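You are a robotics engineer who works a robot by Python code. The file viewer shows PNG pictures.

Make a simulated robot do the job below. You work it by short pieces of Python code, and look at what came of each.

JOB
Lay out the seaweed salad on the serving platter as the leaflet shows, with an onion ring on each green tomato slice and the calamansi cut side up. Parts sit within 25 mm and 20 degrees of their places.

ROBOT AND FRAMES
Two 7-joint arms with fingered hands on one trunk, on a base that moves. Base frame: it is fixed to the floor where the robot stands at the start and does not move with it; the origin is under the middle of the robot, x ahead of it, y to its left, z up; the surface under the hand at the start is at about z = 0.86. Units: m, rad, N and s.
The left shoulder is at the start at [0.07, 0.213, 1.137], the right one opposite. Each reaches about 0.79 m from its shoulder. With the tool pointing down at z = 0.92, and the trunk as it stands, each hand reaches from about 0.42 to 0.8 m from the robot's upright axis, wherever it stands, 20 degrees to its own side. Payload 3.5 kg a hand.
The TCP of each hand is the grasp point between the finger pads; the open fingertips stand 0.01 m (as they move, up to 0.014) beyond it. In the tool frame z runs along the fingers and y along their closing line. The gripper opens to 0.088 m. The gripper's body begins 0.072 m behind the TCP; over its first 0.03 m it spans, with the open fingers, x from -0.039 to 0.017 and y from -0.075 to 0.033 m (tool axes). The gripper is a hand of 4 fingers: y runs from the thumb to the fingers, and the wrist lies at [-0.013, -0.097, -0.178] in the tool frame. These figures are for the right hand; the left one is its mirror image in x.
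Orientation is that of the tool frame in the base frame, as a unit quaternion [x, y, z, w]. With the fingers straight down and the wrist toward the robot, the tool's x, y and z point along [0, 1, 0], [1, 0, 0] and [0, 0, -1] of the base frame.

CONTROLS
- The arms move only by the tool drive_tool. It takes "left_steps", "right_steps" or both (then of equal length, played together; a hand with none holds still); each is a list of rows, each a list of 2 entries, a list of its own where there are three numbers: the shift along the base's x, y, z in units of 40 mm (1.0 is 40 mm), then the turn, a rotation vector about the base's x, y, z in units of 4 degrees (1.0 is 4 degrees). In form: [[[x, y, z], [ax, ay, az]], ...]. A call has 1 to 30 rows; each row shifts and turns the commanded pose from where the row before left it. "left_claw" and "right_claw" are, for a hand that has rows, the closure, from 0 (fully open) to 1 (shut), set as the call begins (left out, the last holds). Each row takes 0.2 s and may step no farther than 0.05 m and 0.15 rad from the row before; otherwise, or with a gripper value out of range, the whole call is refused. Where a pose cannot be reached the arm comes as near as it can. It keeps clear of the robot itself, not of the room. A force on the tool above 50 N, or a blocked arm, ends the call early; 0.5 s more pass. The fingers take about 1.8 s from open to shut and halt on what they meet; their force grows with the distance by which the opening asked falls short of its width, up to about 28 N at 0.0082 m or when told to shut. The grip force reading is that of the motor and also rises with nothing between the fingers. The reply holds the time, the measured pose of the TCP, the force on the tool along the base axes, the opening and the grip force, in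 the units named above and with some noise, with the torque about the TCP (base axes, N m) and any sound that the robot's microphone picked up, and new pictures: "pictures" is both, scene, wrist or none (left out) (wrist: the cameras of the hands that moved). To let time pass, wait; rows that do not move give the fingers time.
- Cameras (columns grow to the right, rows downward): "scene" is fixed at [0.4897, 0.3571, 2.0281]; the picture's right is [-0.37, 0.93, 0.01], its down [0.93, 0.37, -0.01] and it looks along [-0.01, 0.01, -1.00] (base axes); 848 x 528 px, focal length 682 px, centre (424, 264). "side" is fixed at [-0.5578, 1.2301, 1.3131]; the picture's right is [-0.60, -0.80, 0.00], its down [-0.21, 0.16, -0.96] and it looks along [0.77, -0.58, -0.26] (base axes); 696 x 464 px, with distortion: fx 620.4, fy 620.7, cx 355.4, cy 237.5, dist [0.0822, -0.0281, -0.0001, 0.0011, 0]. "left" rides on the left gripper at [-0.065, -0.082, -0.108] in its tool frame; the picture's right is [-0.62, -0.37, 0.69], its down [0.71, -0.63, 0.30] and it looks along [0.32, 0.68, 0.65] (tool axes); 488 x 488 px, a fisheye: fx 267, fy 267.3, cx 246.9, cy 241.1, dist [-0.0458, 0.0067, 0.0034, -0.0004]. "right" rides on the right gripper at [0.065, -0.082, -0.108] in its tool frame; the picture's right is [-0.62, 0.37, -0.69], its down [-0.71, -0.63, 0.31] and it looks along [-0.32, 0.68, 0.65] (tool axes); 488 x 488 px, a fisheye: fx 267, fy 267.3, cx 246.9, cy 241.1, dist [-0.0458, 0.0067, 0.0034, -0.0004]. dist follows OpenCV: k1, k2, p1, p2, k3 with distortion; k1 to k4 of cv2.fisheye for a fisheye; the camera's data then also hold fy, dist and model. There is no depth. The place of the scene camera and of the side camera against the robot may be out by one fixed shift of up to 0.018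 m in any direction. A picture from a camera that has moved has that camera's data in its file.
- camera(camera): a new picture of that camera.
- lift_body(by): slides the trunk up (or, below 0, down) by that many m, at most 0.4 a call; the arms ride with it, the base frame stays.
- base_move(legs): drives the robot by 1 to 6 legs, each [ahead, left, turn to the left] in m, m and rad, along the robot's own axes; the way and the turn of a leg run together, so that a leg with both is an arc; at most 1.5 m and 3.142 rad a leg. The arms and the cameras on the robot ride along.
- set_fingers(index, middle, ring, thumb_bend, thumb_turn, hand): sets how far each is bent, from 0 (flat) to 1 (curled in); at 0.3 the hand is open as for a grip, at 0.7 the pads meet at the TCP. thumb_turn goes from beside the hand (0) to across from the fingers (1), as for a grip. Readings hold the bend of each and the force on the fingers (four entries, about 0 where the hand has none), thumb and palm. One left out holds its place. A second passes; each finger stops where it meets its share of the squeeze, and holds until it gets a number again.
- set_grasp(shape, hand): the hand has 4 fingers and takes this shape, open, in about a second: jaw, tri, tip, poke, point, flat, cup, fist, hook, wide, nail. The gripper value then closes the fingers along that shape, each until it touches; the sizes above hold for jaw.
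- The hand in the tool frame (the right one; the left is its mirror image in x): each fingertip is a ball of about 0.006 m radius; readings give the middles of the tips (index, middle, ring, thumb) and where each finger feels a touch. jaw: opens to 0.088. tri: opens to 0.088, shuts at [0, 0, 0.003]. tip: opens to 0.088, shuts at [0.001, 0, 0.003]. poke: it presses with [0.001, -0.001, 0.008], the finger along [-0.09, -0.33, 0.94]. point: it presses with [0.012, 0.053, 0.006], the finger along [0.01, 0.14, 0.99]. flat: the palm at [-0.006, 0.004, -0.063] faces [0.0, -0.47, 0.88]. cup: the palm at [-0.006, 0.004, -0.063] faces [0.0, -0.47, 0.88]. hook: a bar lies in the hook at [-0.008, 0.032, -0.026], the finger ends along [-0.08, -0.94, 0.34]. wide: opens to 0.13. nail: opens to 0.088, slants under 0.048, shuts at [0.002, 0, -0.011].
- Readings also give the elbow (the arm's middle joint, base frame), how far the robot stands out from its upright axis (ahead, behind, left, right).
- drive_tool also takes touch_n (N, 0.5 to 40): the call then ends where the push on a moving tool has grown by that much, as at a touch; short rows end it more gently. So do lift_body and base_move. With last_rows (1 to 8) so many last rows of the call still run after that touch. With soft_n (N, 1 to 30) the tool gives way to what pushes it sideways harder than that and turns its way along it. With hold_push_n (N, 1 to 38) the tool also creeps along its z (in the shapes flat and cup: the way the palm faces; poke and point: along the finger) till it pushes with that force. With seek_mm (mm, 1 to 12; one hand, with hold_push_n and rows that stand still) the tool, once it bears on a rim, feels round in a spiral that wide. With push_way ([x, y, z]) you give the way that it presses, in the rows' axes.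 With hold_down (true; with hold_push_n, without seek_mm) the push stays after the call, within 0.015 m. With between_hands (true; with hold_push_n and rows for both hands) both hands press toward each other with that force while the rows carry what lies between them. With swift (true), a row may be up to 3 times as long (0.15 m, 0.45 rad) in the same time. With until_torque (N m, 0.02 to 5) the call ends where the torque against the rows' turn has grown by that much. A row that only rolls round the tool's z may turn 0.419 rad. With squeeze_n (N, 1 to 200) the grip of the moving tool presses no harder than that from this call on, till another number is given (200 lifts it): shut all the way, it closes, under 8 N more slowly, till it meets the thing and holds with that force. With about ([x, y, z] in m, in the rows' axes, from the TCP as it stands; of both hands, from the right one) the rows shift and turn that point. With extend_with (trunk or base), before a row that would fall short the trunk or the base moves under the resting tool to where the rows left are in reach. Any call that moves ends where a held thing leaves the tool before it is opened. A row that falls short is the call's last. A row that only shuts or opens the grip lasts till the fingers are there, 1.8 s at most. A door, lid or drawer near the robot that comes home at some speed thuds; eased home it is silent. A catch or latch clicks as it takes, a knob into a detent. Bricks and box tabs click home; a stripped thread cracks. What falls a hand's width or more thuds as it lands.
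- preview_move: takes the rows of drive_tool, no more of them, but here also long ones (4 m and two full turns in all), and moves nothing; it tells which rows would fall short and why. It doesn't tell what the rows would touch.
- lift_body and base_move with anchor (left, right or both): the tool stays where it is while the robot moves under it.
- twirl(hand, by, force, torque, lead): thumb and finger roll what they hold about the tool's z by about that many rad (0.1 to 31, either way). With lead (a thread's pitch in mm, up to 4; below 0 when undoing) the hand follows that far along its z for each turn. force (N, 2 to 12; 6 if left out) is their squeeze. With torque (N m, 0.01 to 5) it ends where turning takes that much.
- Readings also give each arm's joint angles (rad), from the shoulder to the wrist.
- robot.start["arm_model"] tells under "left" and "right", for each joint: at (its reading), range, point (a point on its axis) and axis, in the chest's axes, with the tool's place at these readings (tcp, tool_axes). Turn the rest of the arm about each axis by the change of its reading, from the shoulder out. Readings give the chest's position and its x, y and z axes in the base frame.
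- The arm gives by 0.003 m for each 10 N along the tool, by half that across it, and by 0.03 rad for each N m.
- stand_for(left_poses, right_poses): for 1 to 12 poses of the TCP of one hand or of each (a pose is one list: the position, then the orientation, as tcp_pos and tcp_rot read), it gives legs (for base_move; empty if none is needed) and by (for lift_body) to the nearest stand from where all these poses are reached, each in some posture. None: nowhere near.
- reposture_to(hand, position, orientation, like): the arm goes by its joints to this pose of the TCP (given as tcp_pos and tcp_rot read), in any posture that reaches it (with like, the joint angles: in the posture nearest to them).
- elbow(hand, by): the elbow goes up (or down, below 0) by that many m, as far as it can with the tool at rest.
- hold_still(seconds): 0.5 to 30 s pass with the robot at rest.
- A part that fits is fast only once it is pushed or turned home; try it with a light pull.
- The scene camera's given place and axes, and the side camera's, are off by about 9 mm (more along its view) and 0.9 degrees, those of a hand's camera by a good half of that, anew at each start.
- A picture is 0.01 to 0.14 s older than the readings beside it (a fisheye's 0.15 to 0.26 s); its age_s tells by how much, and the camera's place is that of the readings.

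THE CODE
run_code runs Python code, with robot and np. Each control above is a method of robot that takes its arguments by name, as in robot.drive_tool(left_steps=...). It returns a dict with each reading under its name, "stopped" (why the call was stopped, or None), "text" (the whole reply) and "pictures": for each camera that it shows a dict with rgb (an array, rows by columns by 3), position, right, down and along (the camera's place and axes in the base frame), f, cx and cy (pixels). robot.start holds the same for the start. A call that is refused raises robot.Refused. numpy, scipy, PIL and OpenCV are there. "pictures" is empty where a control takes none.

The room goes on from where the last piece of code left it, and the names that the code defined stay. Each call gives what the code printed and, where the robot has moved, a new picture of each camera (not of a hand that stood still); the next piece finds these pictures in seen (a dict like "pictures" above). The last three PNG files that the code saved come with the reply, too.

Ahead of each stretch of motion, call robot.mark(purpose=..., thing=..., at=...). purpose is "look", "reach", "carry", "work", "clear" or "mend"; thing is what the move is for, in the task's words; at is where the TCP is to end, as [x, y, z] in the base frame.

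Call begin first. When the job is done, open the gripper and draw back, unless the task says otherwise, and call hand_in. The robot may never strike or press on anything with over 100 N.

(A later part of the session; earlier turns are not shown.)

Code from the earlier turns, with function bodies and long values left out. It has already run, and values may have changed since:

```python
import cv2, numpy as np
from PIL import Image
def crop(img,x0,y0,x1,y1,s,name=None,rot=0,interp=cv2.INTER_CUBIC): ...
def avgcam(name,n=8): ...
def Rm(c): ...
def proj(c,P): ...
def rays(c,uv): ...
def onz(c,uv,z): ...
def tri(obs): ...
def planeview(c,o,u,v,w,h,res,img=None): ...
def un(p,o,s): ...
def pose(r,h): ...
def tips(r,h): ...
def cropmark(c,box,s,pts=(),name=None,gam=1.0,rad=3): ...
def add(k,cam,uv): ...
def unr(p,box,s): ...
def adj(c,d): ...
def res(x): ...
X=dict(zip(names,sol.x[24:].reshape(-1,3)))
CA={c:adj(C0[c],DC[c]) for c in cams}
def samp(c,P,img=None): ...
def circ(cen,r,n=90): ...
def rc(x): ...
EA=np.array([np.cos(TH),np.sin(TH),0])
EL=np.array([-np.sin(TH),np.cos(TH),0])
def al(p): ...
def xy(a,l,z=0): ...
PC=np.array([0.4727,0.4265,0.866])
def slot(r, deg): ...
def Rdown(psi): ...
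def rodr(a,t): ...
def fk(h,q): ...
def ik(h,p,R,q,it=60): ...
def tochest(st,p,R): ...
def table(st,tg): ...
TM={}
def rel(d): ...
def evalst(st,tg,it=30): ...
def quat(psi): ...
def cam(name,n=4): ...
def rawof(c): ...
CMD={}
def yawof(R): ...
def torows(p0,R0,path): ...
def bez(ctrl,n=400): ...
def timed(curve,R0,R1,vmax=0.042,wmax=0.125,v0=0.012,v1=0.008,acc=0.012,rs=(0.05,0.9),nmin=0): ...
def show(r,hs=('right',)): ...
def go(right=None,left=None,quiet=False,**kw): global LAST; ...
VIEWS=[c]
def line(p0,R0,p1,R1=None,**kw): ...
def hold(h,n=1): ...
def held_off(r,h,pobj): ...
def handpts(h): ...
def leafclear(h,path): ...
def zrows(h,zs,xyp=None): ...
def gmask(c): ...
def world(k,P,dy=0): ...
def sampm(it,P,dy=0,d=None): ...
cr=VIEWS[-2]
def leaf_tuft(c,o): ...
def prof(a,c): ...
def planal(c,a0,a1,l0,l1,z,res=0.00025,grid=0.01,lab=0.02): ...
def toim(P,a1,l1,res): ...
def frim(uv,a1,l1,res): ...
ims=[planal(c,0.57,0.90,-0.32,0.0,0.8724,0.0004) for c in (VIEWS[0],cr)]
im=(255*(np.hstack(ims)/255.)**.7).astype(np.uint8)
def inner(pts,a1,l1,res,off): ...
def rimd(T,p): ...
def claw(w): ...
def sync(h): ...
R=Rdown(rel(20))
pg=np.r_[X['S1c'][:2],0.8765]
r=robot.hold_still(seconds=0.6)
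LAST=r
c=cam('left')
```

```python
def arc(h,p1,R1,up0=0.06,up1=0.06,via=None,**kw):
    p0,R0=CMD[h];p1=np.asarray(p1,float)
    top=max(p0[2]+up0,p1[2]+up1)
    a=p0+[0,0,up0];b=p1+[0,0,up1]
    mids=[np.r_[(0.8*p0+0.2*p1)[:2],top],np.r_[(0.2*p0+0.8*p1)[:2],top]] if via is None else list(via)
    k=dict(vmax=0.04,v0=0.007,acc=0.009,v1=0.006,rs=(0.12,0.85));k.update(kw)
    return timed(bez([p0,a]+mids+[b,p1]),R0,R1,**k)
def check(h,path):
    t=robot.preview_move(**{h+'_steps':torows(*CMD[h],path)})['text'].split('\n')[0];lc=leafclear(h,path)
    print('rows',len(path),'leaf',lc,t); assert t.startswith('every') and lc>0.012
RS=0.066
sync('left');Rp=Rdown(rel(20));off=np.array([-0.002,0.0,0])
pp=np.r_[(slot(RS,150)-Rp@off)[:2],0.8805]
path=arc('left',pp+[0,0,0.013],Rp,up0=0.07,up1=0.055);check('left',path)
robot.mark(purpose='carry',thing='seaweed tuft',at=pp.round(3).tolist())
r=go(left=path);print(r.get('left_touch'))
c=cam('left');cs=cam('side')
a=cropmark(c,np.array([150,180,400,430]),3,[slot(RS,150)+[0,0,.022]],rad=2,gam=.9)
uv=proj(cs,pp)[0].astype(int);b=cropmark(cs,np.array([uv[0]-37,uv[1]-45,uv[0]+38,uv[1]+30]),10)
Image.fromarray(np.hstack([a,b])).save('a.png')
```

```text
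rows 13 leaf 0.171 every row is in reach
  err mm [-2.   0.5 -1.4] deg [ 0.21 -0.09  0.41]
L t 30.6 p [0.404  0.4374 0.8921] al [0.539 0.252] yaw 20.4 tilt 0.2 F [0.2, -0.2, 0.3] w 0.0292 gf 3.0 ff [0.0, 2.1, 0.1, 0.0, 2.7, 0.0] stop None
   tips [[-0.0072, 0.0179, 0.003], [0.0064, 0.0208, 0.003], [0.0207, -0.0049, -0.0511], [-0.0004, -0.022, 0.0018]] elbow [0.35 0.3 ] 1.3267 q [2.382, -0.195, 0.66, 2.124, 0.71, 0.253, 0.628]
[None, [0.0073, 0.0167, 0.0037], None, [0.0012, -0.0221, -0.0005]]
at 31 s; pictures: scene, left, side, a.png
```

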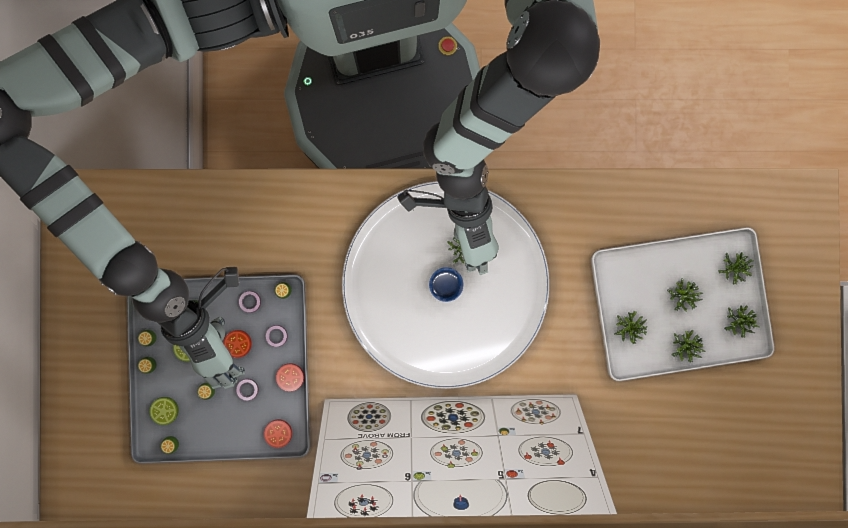

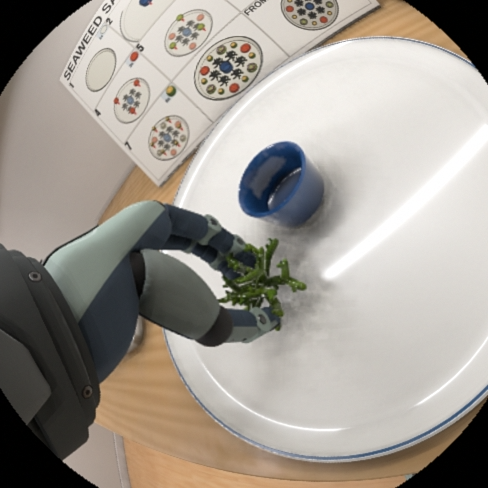

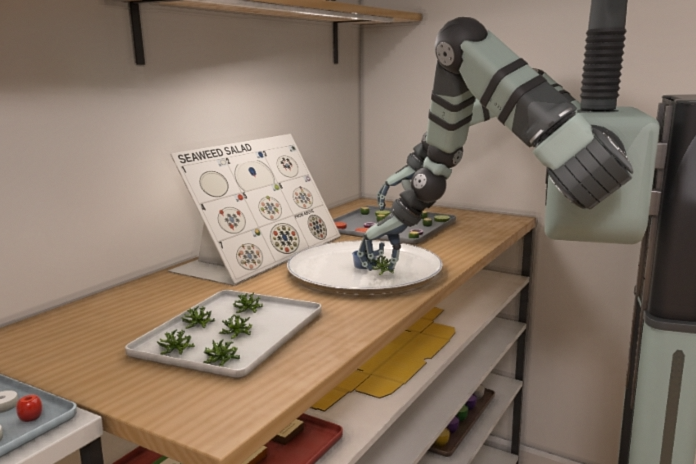

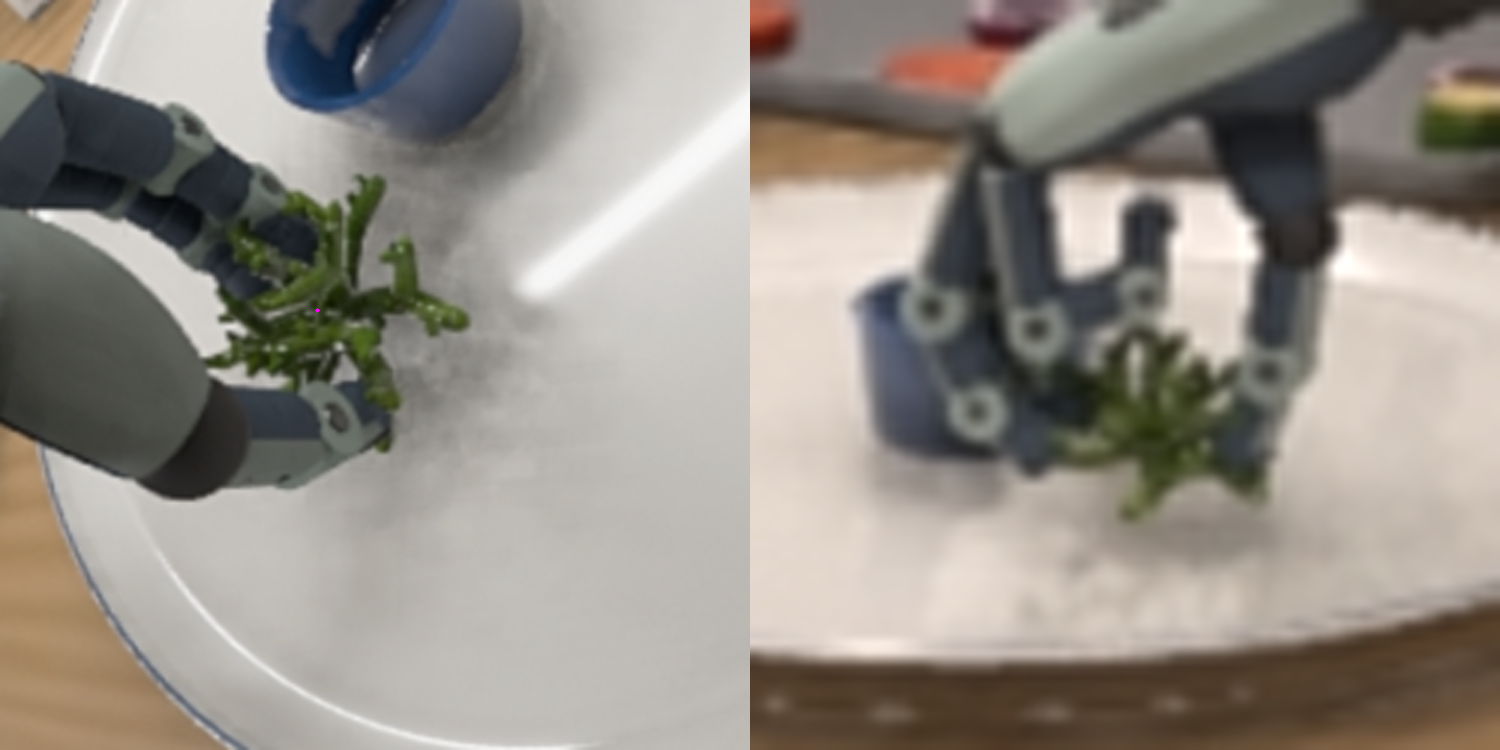

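```python
sync('left');CMD['left'][1]=Rdown(rel(20.4));q=pp+0.001*Rp[:,1]
r=go(left=zrows('left',[0.888,0.885,0.883,0.8815,0.880],q),touch_n=3);print(r.get('left_touch'))
c=cam('left');cs=cam('side')
a=cropmark(c,np.array([150,180,400,430]),3,[slot(RS,150)+[0,0,.009]],rad=2,gam=.9)
uv=proj(cs,pp)[0].astype(int);b=cropmark(cs,np.array([uv[0]-37,uv[1]-45,uv[0]+38,uv[1]+30]),10)
Image.fromarray(np.hstack([a,b])).save('a.png')
robot.mark(purpose='clear',thing='seaweed tuft',at=(pp+[0,0,.05]).round(3).tolist())
r=go(left=hold('left'),left_claw=claw(0.064));print(r.get('left_touch'))
c=cam('left');cs=cam('side')
a=cropmark(c,np.array([150,180,400,430]),3,[slot(RS,150)+[0,0,.009]],rad=2,gam=.9)
uv=proj(cs,pp)[0].astype(int);b=cropmark(cs,np.array([uv[0]-37,uv[1]-45,uv[0]+38,uv[1]+30]),10)
Image.fromarray(np.hstack([a,b])).save('b.png')
```

```text
L t 32.0 p [0.4075 0.4376 0.8852] al [0.543 0.251] yaw 20.4 tilt 0.2 F [-0.2, -0.1, 0.5] w 0.0292 gf 2.9 ff [0.1, 2.4, 0.1, 0.0, 3.0, 0.0] stop stopped in row 5 (left hand): the force on the tool changed by as much as was asked; the commanded pose now lies on the row's line, as far along as the tool got
   tips [[-0.0072, 0.0179, 0.003], [0.0064, 0.0208, 0.003], [0.0207, -0.0049, -0.0511], [-0.0004, -0.022, 0.0018]] elbow [0.36 0.3 ] 1.3206 q [2.353, -0.208, 0.644, 2.103, 0.703, 0.267, 0.627]
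[None, [0.0068, 0.017, 0.0043], None, [0.0009, -0.0228, 0.0]]
  err mm [-1.9 -0.8 -3.9] deg [0. 0. 0.]
L t 33.2 p [0.4056 0.4368 0.8813] al [0.541 0.251] yaw 20.4 tilt 0.2 F [-0.4, 0.2, -0.2] w 0.0631 gf 0.1 ff [0.0, 0.0, 0.0, 0.0, 0.0, 0.0] stop None
   tips [[-0.0078, 0.0373, 0.0025], [0.0071, 0.0378, 0.0038], [0.0204, -0.006, -0.0463], [-0.0004, -0.039, 0.0026]] elbow [0.36 0.3 ] 1.3223 q [2.353, -0.211, 0.646, 2.105, 0.705, 0.269, 0.632]
None
at 33 s; pictures: scene, left, side, a.png, b.png
```

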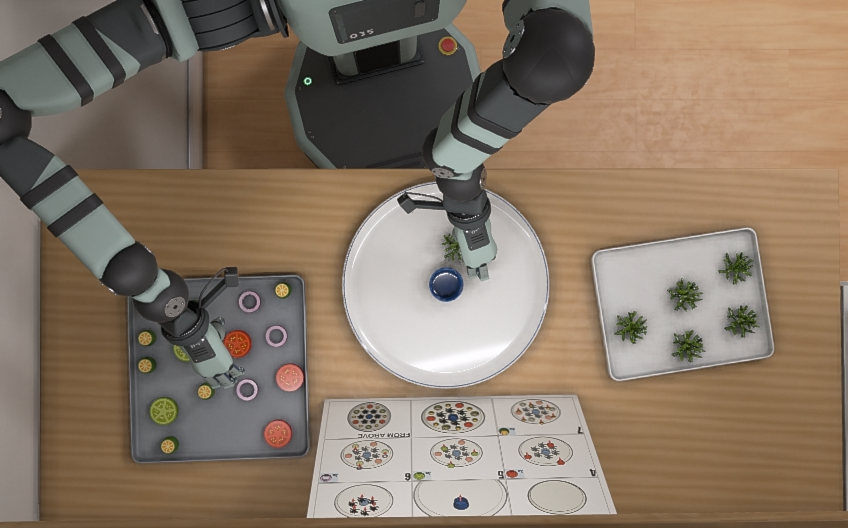

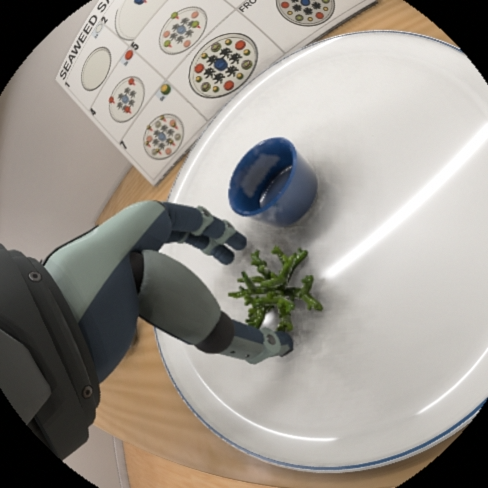

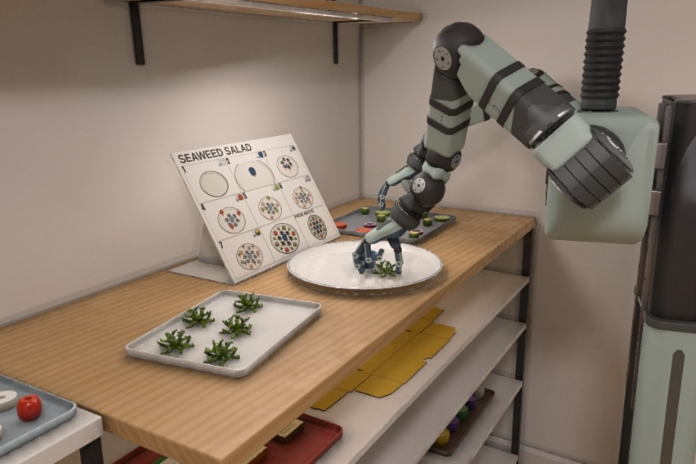

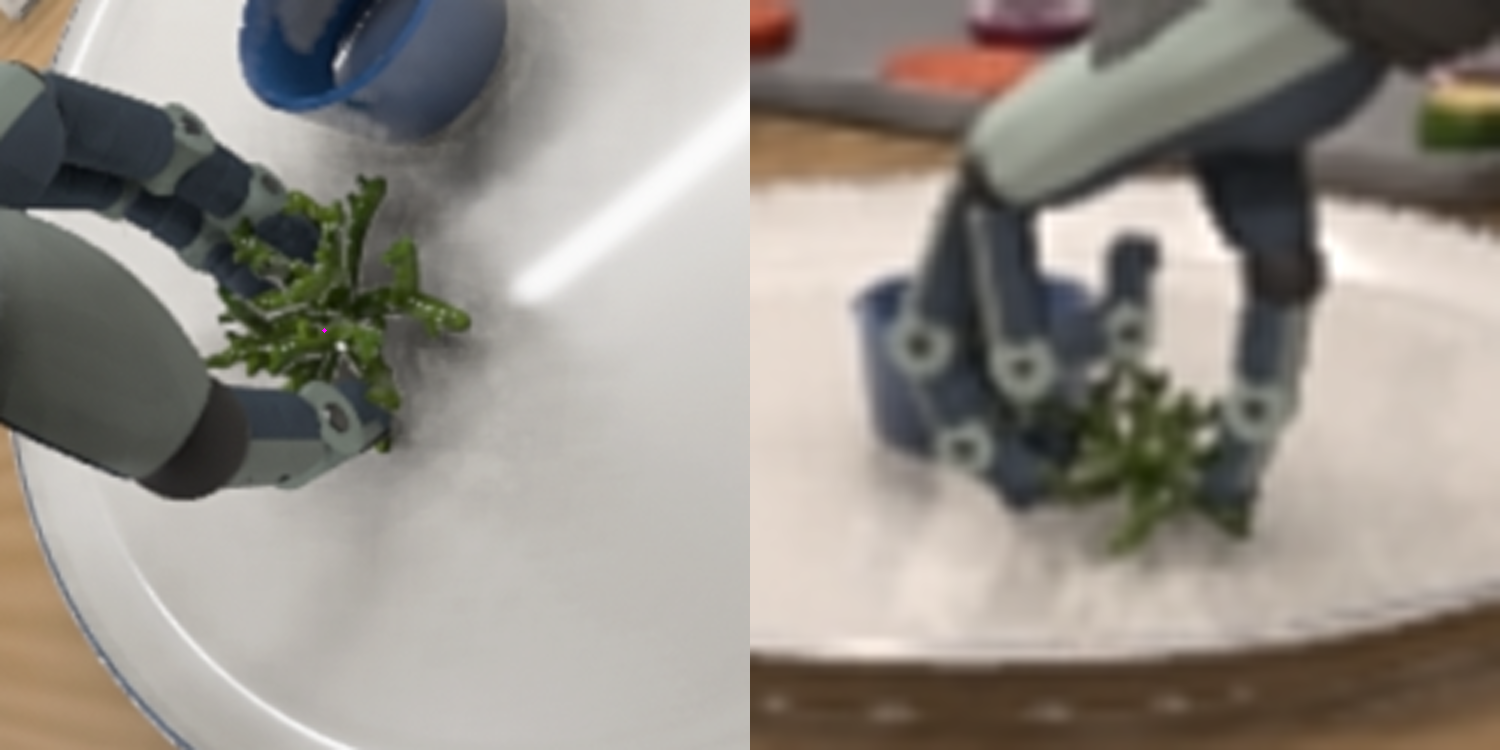

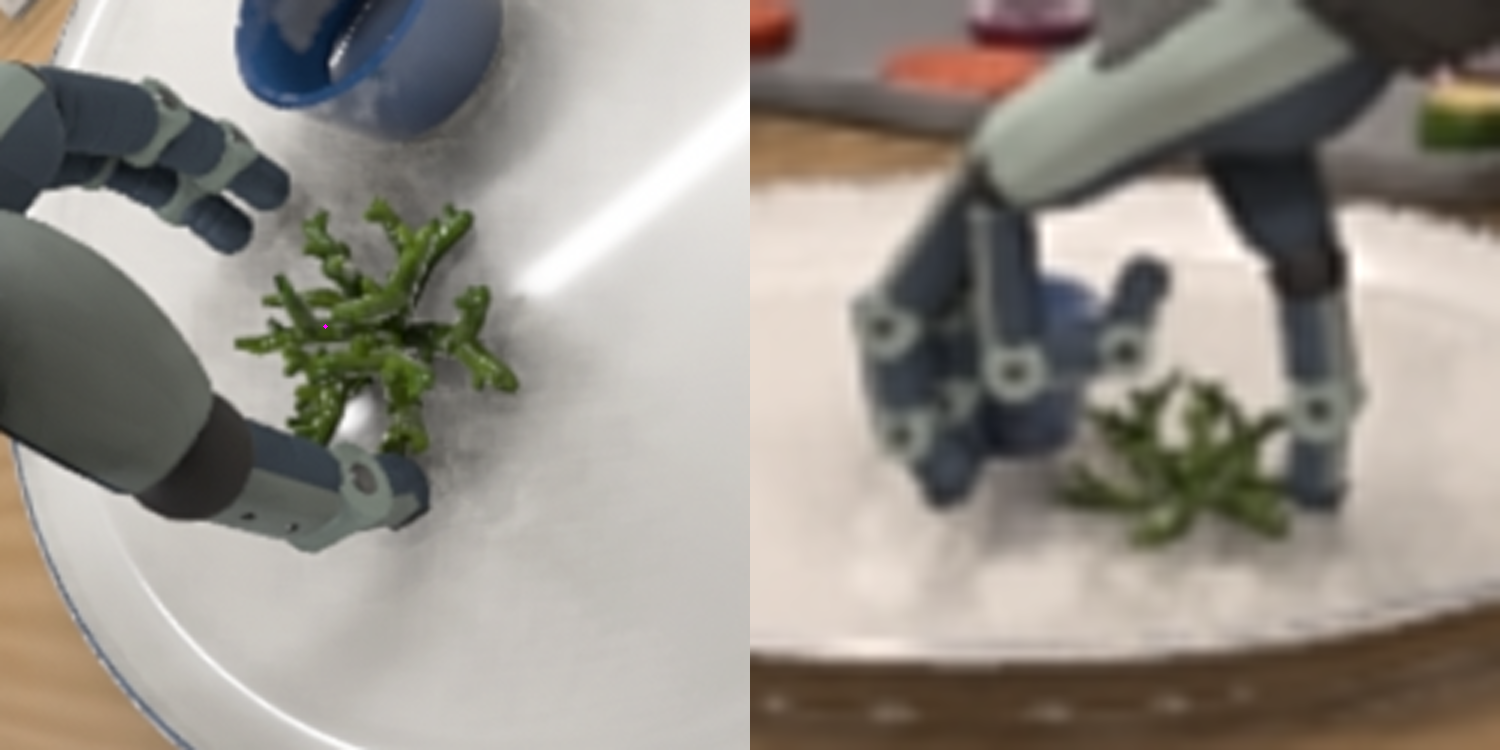

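```python
sync('left');p0,R0=CMD['left']
Rk=Rdown(rel(-30));pg=np.r_[X['S3c'][:2],0.874];hv=pg+[0,0,0.045]
s=p0-0.005*R0[:,1]
path=timed(bez([p0,s+[0,0,0.012],s+[0,0,0.08],xy(0.56,0.35,0.985),hv+[0,-.03,0.06],hv+[0,0,0.05],hv]),R0,Rk,vmax=0.04,v0=0.006,acc=0.009,v1=0.006,rs=(0.15,0.88))
check('left',path)
robot.mark(purpose='reach',thing='seaweed tuft',at=pg.round(3).tolist())
r=go(left=path)
def tuftfit(c,p):
    p=np.r_[p[:2],p[2]]
    for it in range(3):
        im=planeview(c,p+0.04*EA+0.04*EL,-EL,-EA,.08,.08,0.00025)
        m=((im[...,2].astype(int)<0.72*im[...,1])&(im[...,0]<im[...,1]+3)).astype(np.float32)
        best=[]
        for d in range(-60,100,4):
            w=cv2.warpAffine(TM['S2'],cv2.getRotationMatrix2D((160,160),d,1),(320,320))
            rr=cv2.matchTemplate(m,w[40:-40,40:-40],cv2.TM_CCOEFF_NORMED);_,mx,_,loc=cv2.minMaxLoc(rr);best.append((mx,d,loc))
        mx,d,loc=max(best);p=p+(40-loc[1])*0.00025*EA+(40-loc[0])*0.00025*EL
        if abs(40-loc[0])+abs(40-loc[1])<6:break
    return p,d,round(mx,2)
def plateview(c,name=None,res=0.0004,z=0.874,marks=True):
    a0,l0=al(PC);im=planal(c,a0-.18,a0+.18,l0-.18,l0+.18,z,res)
    if marks:
        for P in [slot(.0653,d) for d in range(30,360,60)]+[slot(.1195,d) for d in range(0,360,30)]+[PC]:
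            q=toim(P,a0+.18,l0+.18,res)[0];cv2.drawMarker(im,(int(q[0]),int(q[1])),(255,0,255),cv2.MARKER_CROSS,10,1)
    if name: Image.fromarray(im).save(name)
    return im
PLACED={}
cs=cam('scene');p,d,q=tuftfit(cs,slot(RS,150)+[0,0,.009]);PLACED['s150']=p;print('s150 off (a,l) mm',(al(p)-al(slot(.0653,150))).round(4)*1000,'yaw',d,q)
plateview(cs,'a.png')
c=cam('left');cropmark(c,np.array([150,180,400,430]),4,[X['S3c']],'b.png',rad=2,gam=.9)
```

```text
rows 17 leaf 0.183 every row is in reach
  err mm [0.6 1.1 2.1] deg [-0.06  0.25 -0.39]
L t 37.6 p [0.3436 0.8062 0.9211] al [0.623 0.617] yaw -30.4 tilt 0.3 F [-0.3, 0.3, 0.1] w 0.0633 gf 0.0 ff [0.0, 0.1, 0.1, 0.0, 0.0, 0.1] stop None
   tips [[-0.0065, 0.0371, 0.0031], [0.0071, 0.0378, 0.0038], [0.0204, -0.006, -0.0463], [-0.0001, -0.0392, 0.0028]] elbow [0.3  0.55] 1.2138 q [2.021, 0.667, 0.223, 0.977, -0.213, -0.815, -1.173]
s150 off (a,l) mm [ -8.1 -12.9] yaw -60 0.65
at 38 s; pictures: scene, left, side, a.png, b.png
```

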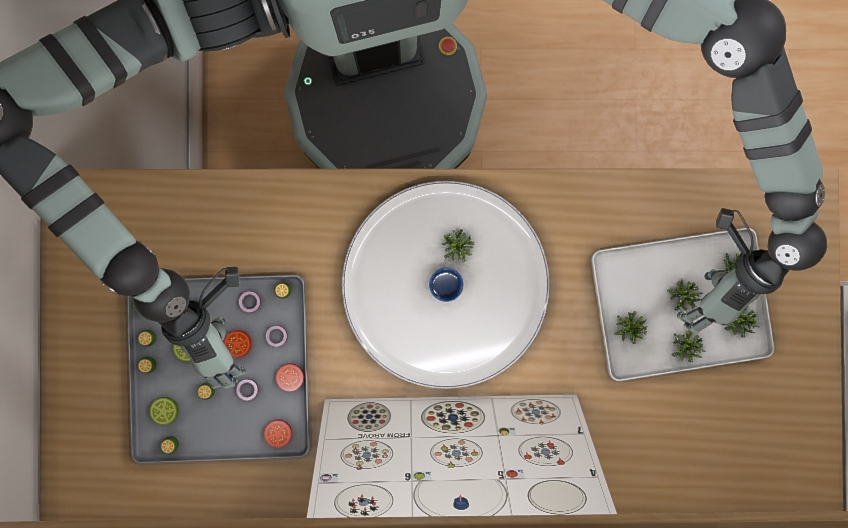

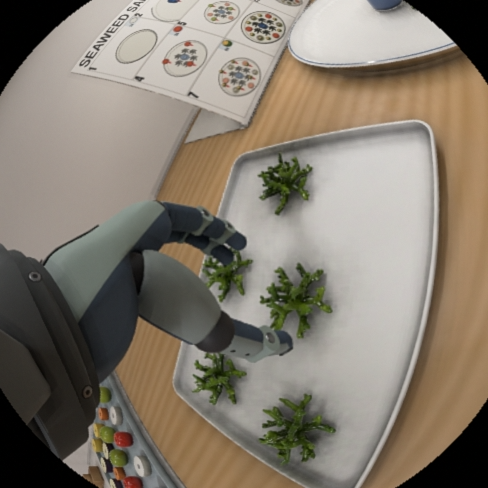

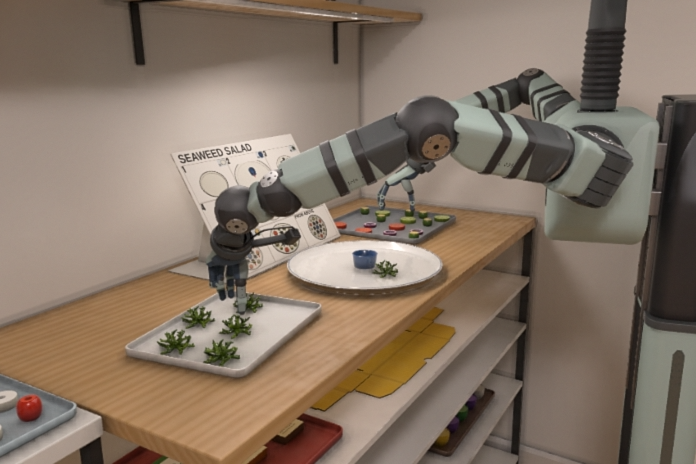

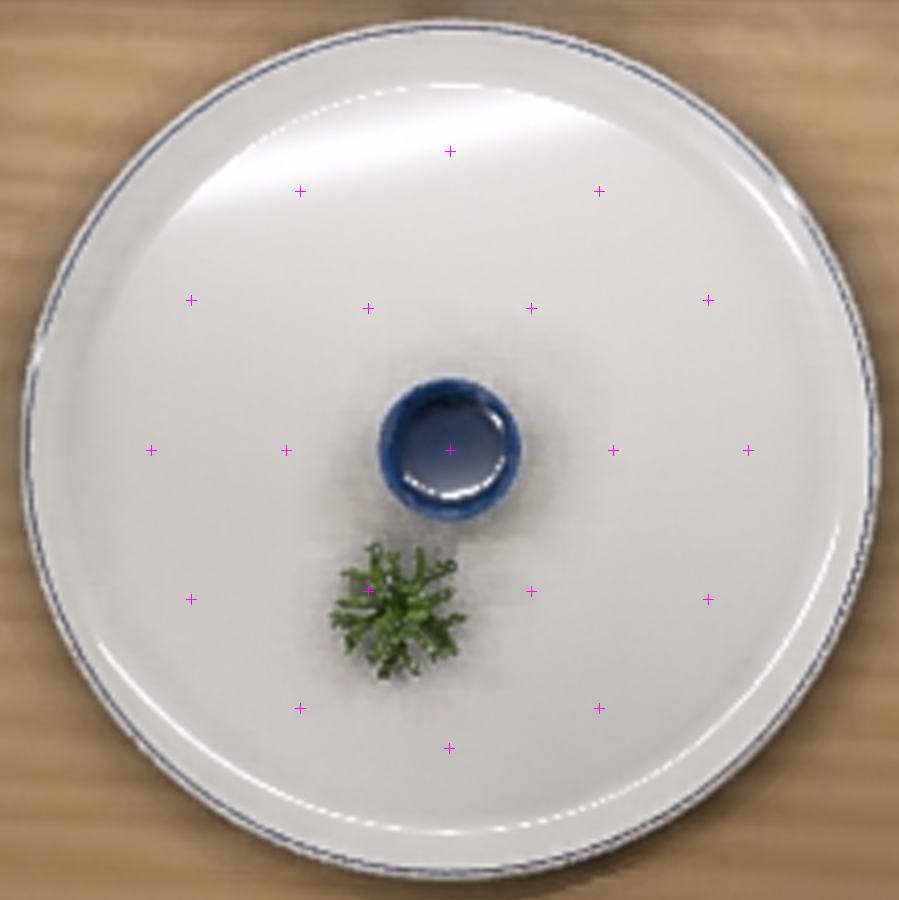

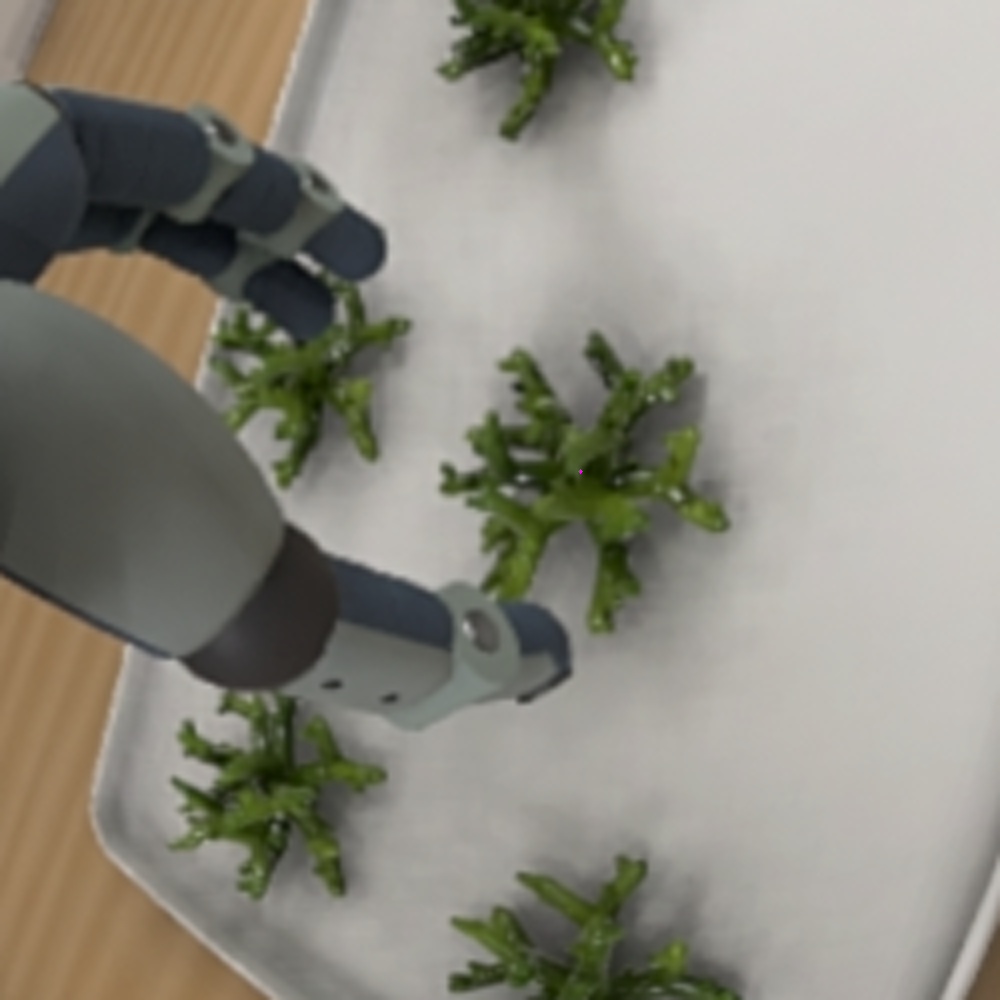

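```python
def handshot(h,marks=(),name='a.png',side=True):
    c=cam(h);box=np.array([150,180,400,430]) if h=='left' else np.array([90,180,340,430])
    a=cropmark(c,box,3,marks,rad=2,gam=.85)
    if side:
        cs=cam('side');uv=proj(cs,pose(LAST,h)[0])[0].astype(int);b=cropmark(cs,np.array([uv[0]-37,uv[1]-45,uv[0]+38,uv[1]+30]),10,marks,rad=2)
        a=np.hstack([a,b]); c['side']=cs
    Image.fromarray(a).save(name);return c
def descend(h,pg,R=None,**kw):
    p0=pose(LAST,h)[0];CMD[h][0]=p0
    return go(**{h:line(p0,CMD[h][1],pg,R,v0=0.009,v1=0.004,acc=0.005,vmax=0.015,rs=(0,0.6))},**kw)
def grip(h,sq,maxwait=3,val=1.0):
    global LAST
    r=go(**{h:hold(h),h+'_claw':val},squeeze_n=sq,quiet=True)
    for i in range(maxwait):
        f=r[h+'_finger forces']
        if f[4]>0.5 and max(f[:3])>0.4: break
        r=robot.hold_still(seconds=0.5);LAST=r
    show(r,[h]);print('   touch',r.get(h+'_touch'));return r
pg=np.r_[X['S3c'][:2]+[-0.001,-0.0005],0.8735]
descend('left',pg)
handshot('left',[X['S3c']],'b.png')
grip('left',3.5)
c=handshot('left',[X['S3c']])
```

```text
err mm [ 0.8 -0.9  1.1] deg [ 0.01  0.16 -0.39]
L t 38.9 p [0.3428 0.8037 0.8746] al [0.621 0.615] yaw -30.4 tilt 0.2 F [-0.1, 0.5, 1.6] w 0.0627 gf 0.0 ff [0.1, 1.4, 0.0, 0.0, 0.0, 0.0] stop None
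   tips [[-0.0065, 0.0371, 0.0031], [0.0069, 0.0378, 0.003], [0.0204, -0.006, -0.0463], [-0.0001, -0.0392, 0.0028]] elbow [0.31 0.55] 1.1862 q [1.902, 0.672, 0.253, 0.953, -0.255, -0.75, -1.189]
L t 40.2 p [0.3427 0.8035 0.8743] al [0.621 0.614] yaw -30.4 tilt 0.1 F [0.3, -1.0, 2.5] w 0.0378 gf 0.0 ff [0.0, 2.8, 0.0, 0.0, 0.8, 0.0] stop None
   tips [[-0.0071, 0.0199, 0.0027], [0.0063, 0.0245, 0.0033], [0.0204, -0.006, -0.0463], [0.0007, -0.0263, 0.0037]] elbow [0.31 0.55] 1.1862 q [1.902, 0.672, 0.253, 0.953, -0.255, -0.75, -1.19]
   touch [None, [0.0089, 0.0231, 0.0084], None, [0.0005, -0.0265, -0.0046]]
at 40 s; pictures: scene, left, side, b.png, a.png
```

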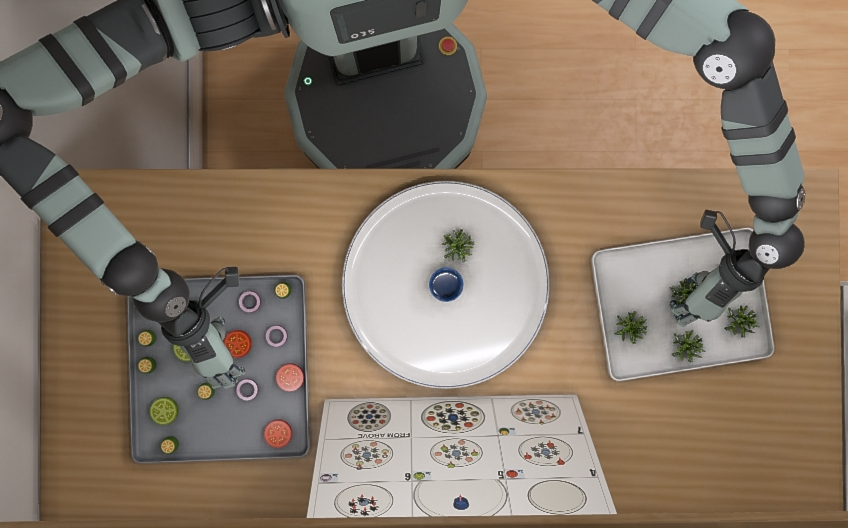

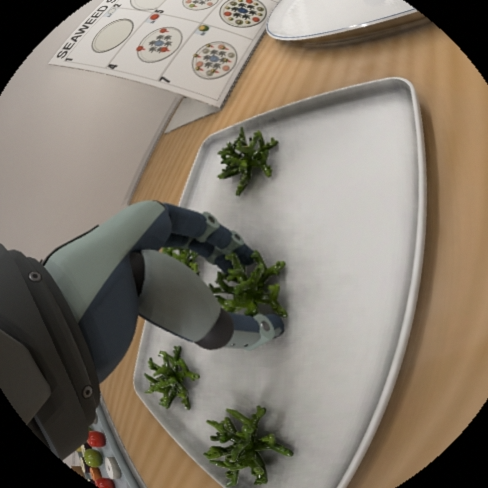

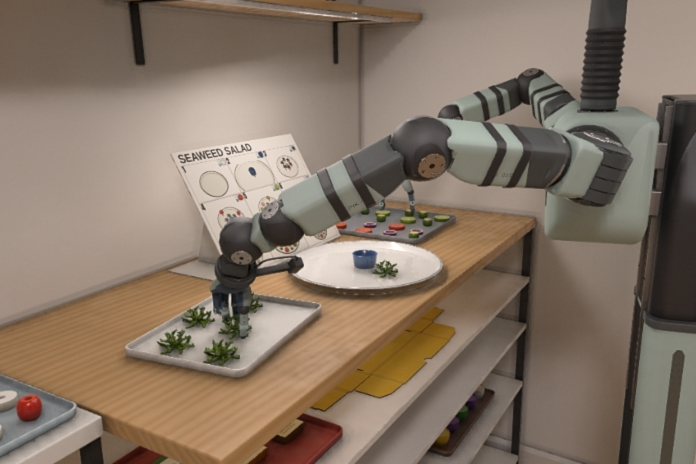

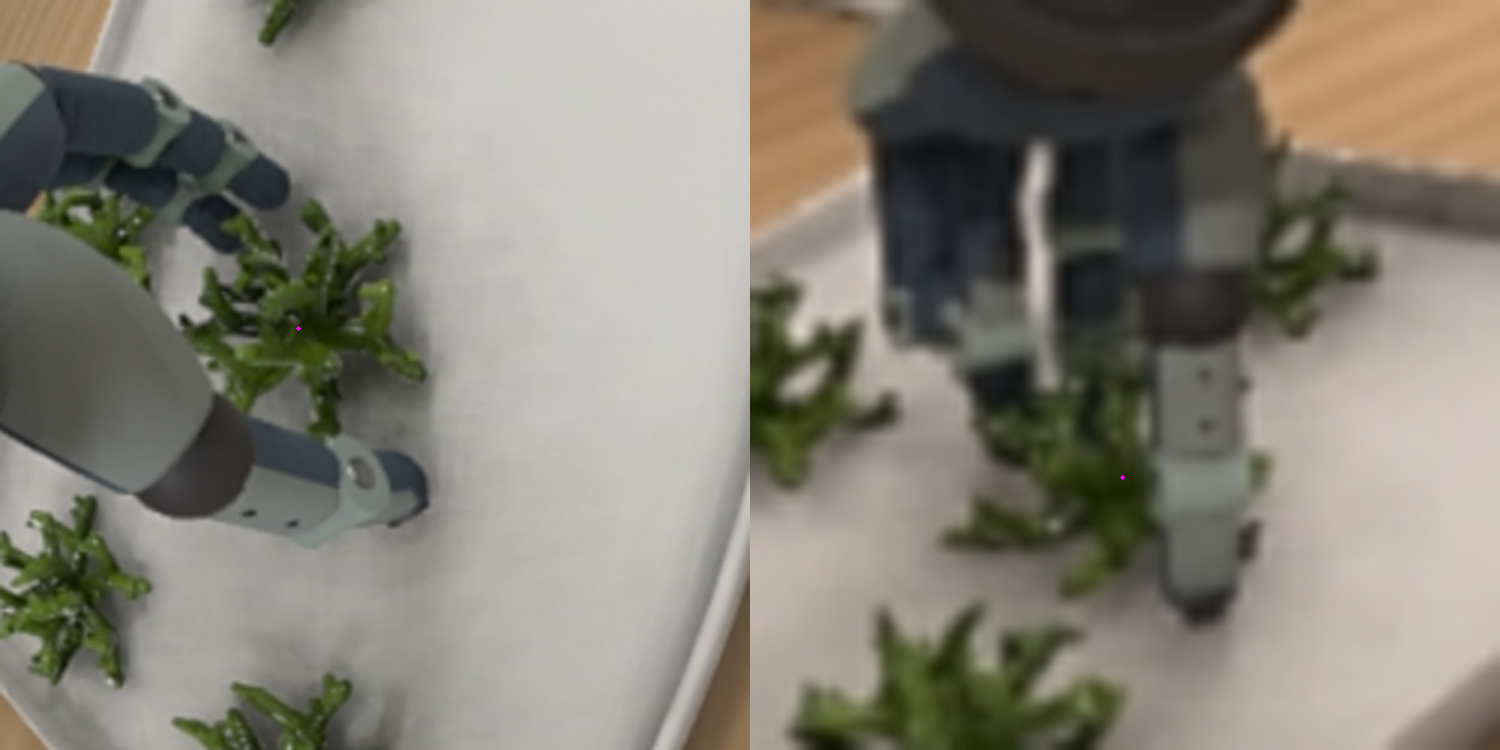

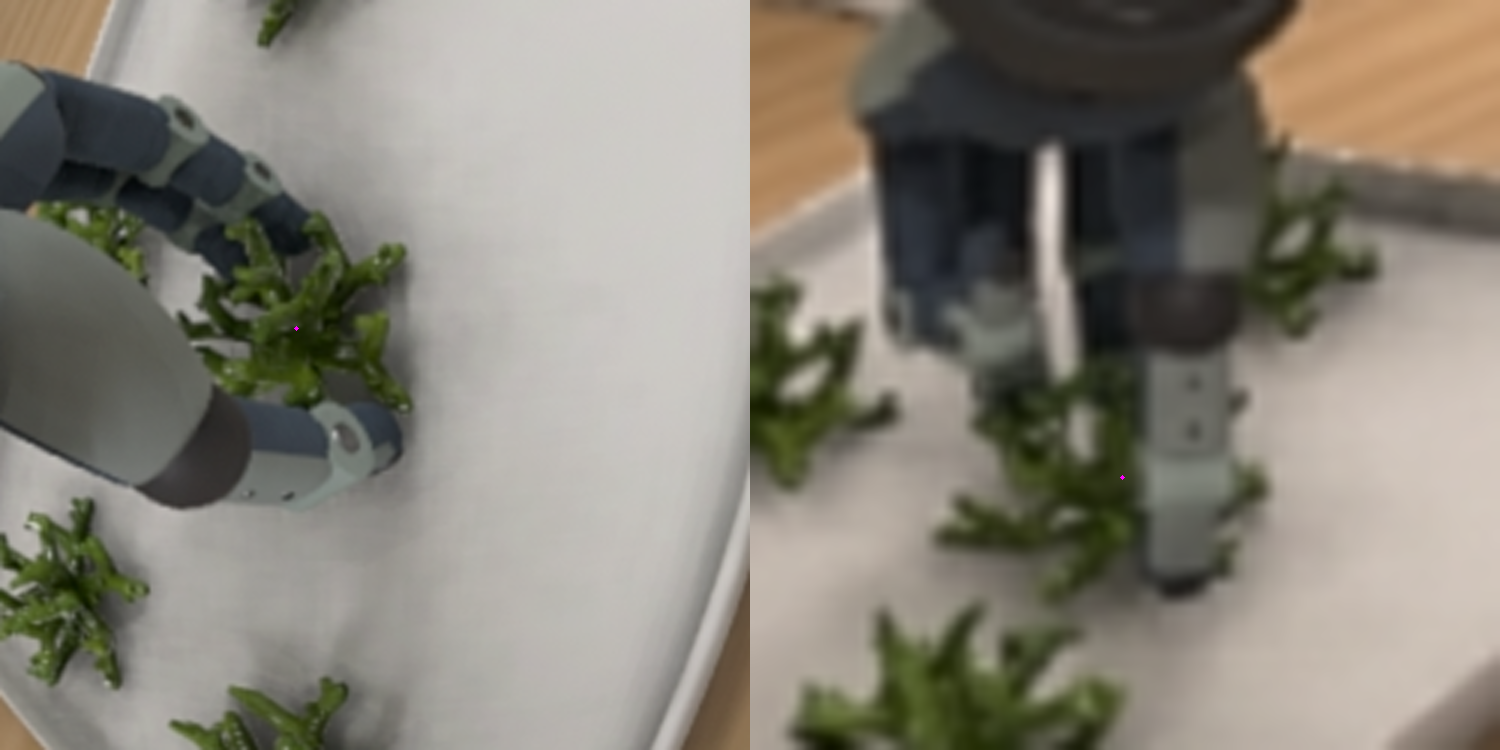

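```python
r=robot.hold_still(seconds=0.5);LAST=r;show(r,['left']);print(r.get('left_touch'))
c=handshot('left',[X['S3c']])
```

```text
L t 40.7 p [0.3424 0.8035 0.8745] al [0.621 0.615] yaw -30.4 tilt 0.1 F [0.4, 0.0, 3.2] w 0.0343 gf 3.3 ff [1.9, 1.3, 0.1, 0.1, 2.4, 0.0] stop None
   tips [[-0.0062, 0.0164, 0.0027], [0.0063, 0.0245, 0.0033], [0.0204, -0.006, -0.0463], [0.0001, -0.0267, 0.0023]] elbow [0.31 0.55] 1.1862 q [1.902, 0.672, 0.253, 0.953, -0.255, -0.75, -1.19]
[[-0.007, 0.0196, -0.0102], [0.0099, 0.0233, 0.0087], None, [-0.0018, -0.0268, -0.0008]]
at 41 s; pictures: scene, left, side, a.png
```

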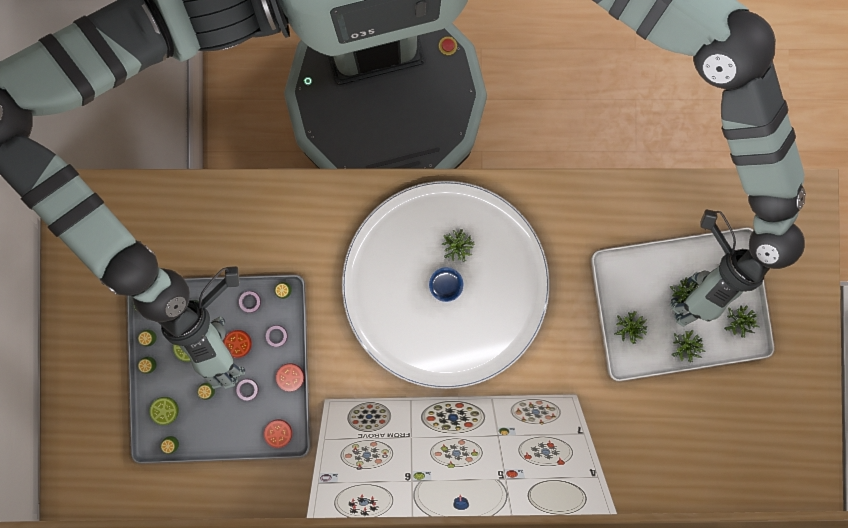

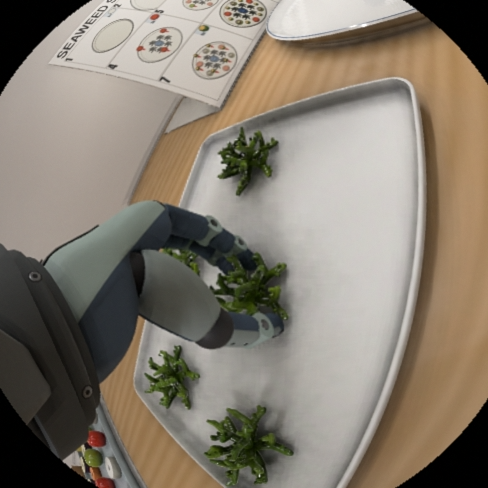

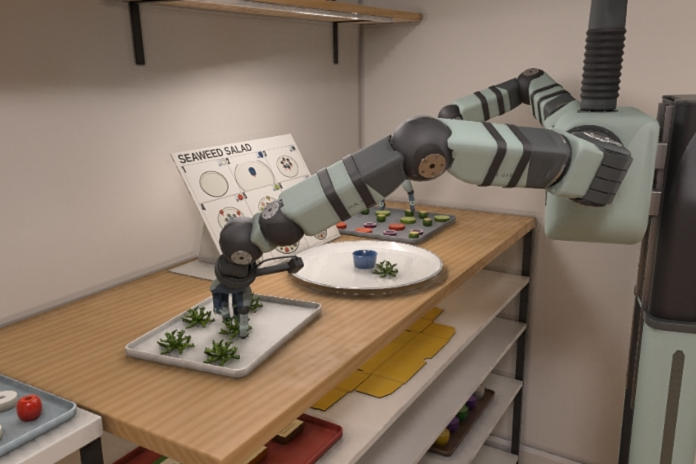

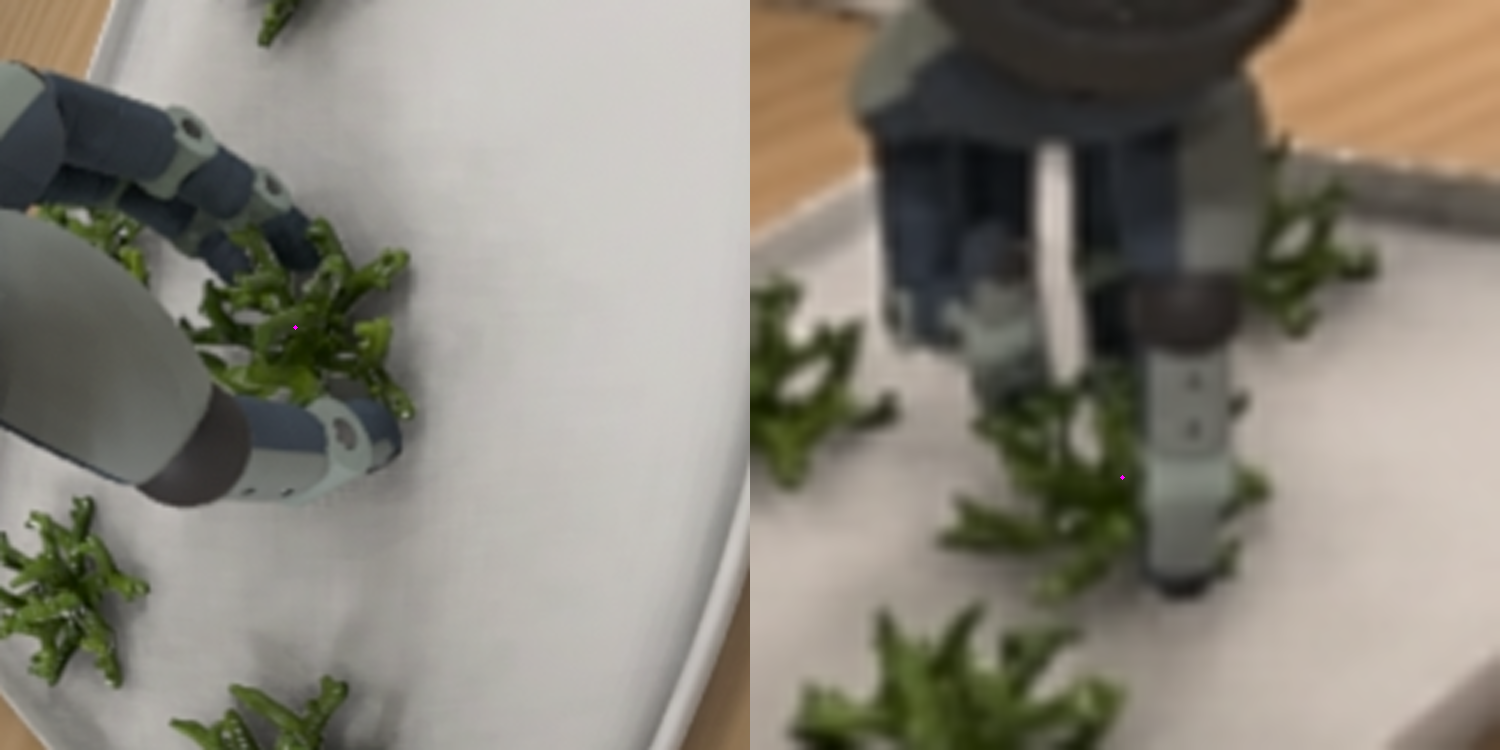

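```python
def carry(h,target,psi,z,off=(0,0,0),thing='',hover=0.014,**kw):
    sync(h);Rp=Rdown(rel(psi));pp=np.r_[(np.asarray(target)-Rp@np.asarray(off,float))[:2],z]
    path=arc(h,pp+[0,0,hover],Rp,**dict(dict(up0=0.07,up1=0.055),**kw));check(h,path)
    robot.mark(purpose='carry',thing=thing,at=pp.round(3).tolist())
    r=go(**{h:path});print('   touch',r.get(h+'_touch'));return pp
tg=slot(RS,210)-0.003*EL
pp=carry('left',tg,-26,0.878,(0.001,0,0),'seaweed tuft',v0=0.004)
c=handshot('left',[pose(LAST,'left')[0]+[0,0,-0.002]])
```

```text
rows 17 leaf 0.157 every row is in reach
  err mm [ 1.3  1.1 -0. ] deg [-0.08 -0.08 -0.09]
L t 45.1 p [0.4346 0.3717 0.892 ] al [0.543 0.18 ] yaw -26.1 tilt 0.1 F [0.0, 1.1, 0.6] w 0.0326 gf 2.9 ff [1.2, 2.2, 0.0, 0.1, 3.4, 0.1] stop None
   tips [[-0.007, 0.0164, 0.0036], [0.0071, 0.0244, 0.0027], [0.02, -0.005, -0.0519], [-0.0003, -0.0238, 0.0021]] elbow [0.36 0.36] 1.3201 q [2.306, -0.016, 0.628, 2.079, 0.225, 0.312, -0.382]
   touch [[-0.006, 0.0195, -0.0106], [0.0068, 0.021, 0.0027], None, [0.0001, -0.0251, -0.0068]]
at 45 s; pictures: scene, left, side, a.png
```

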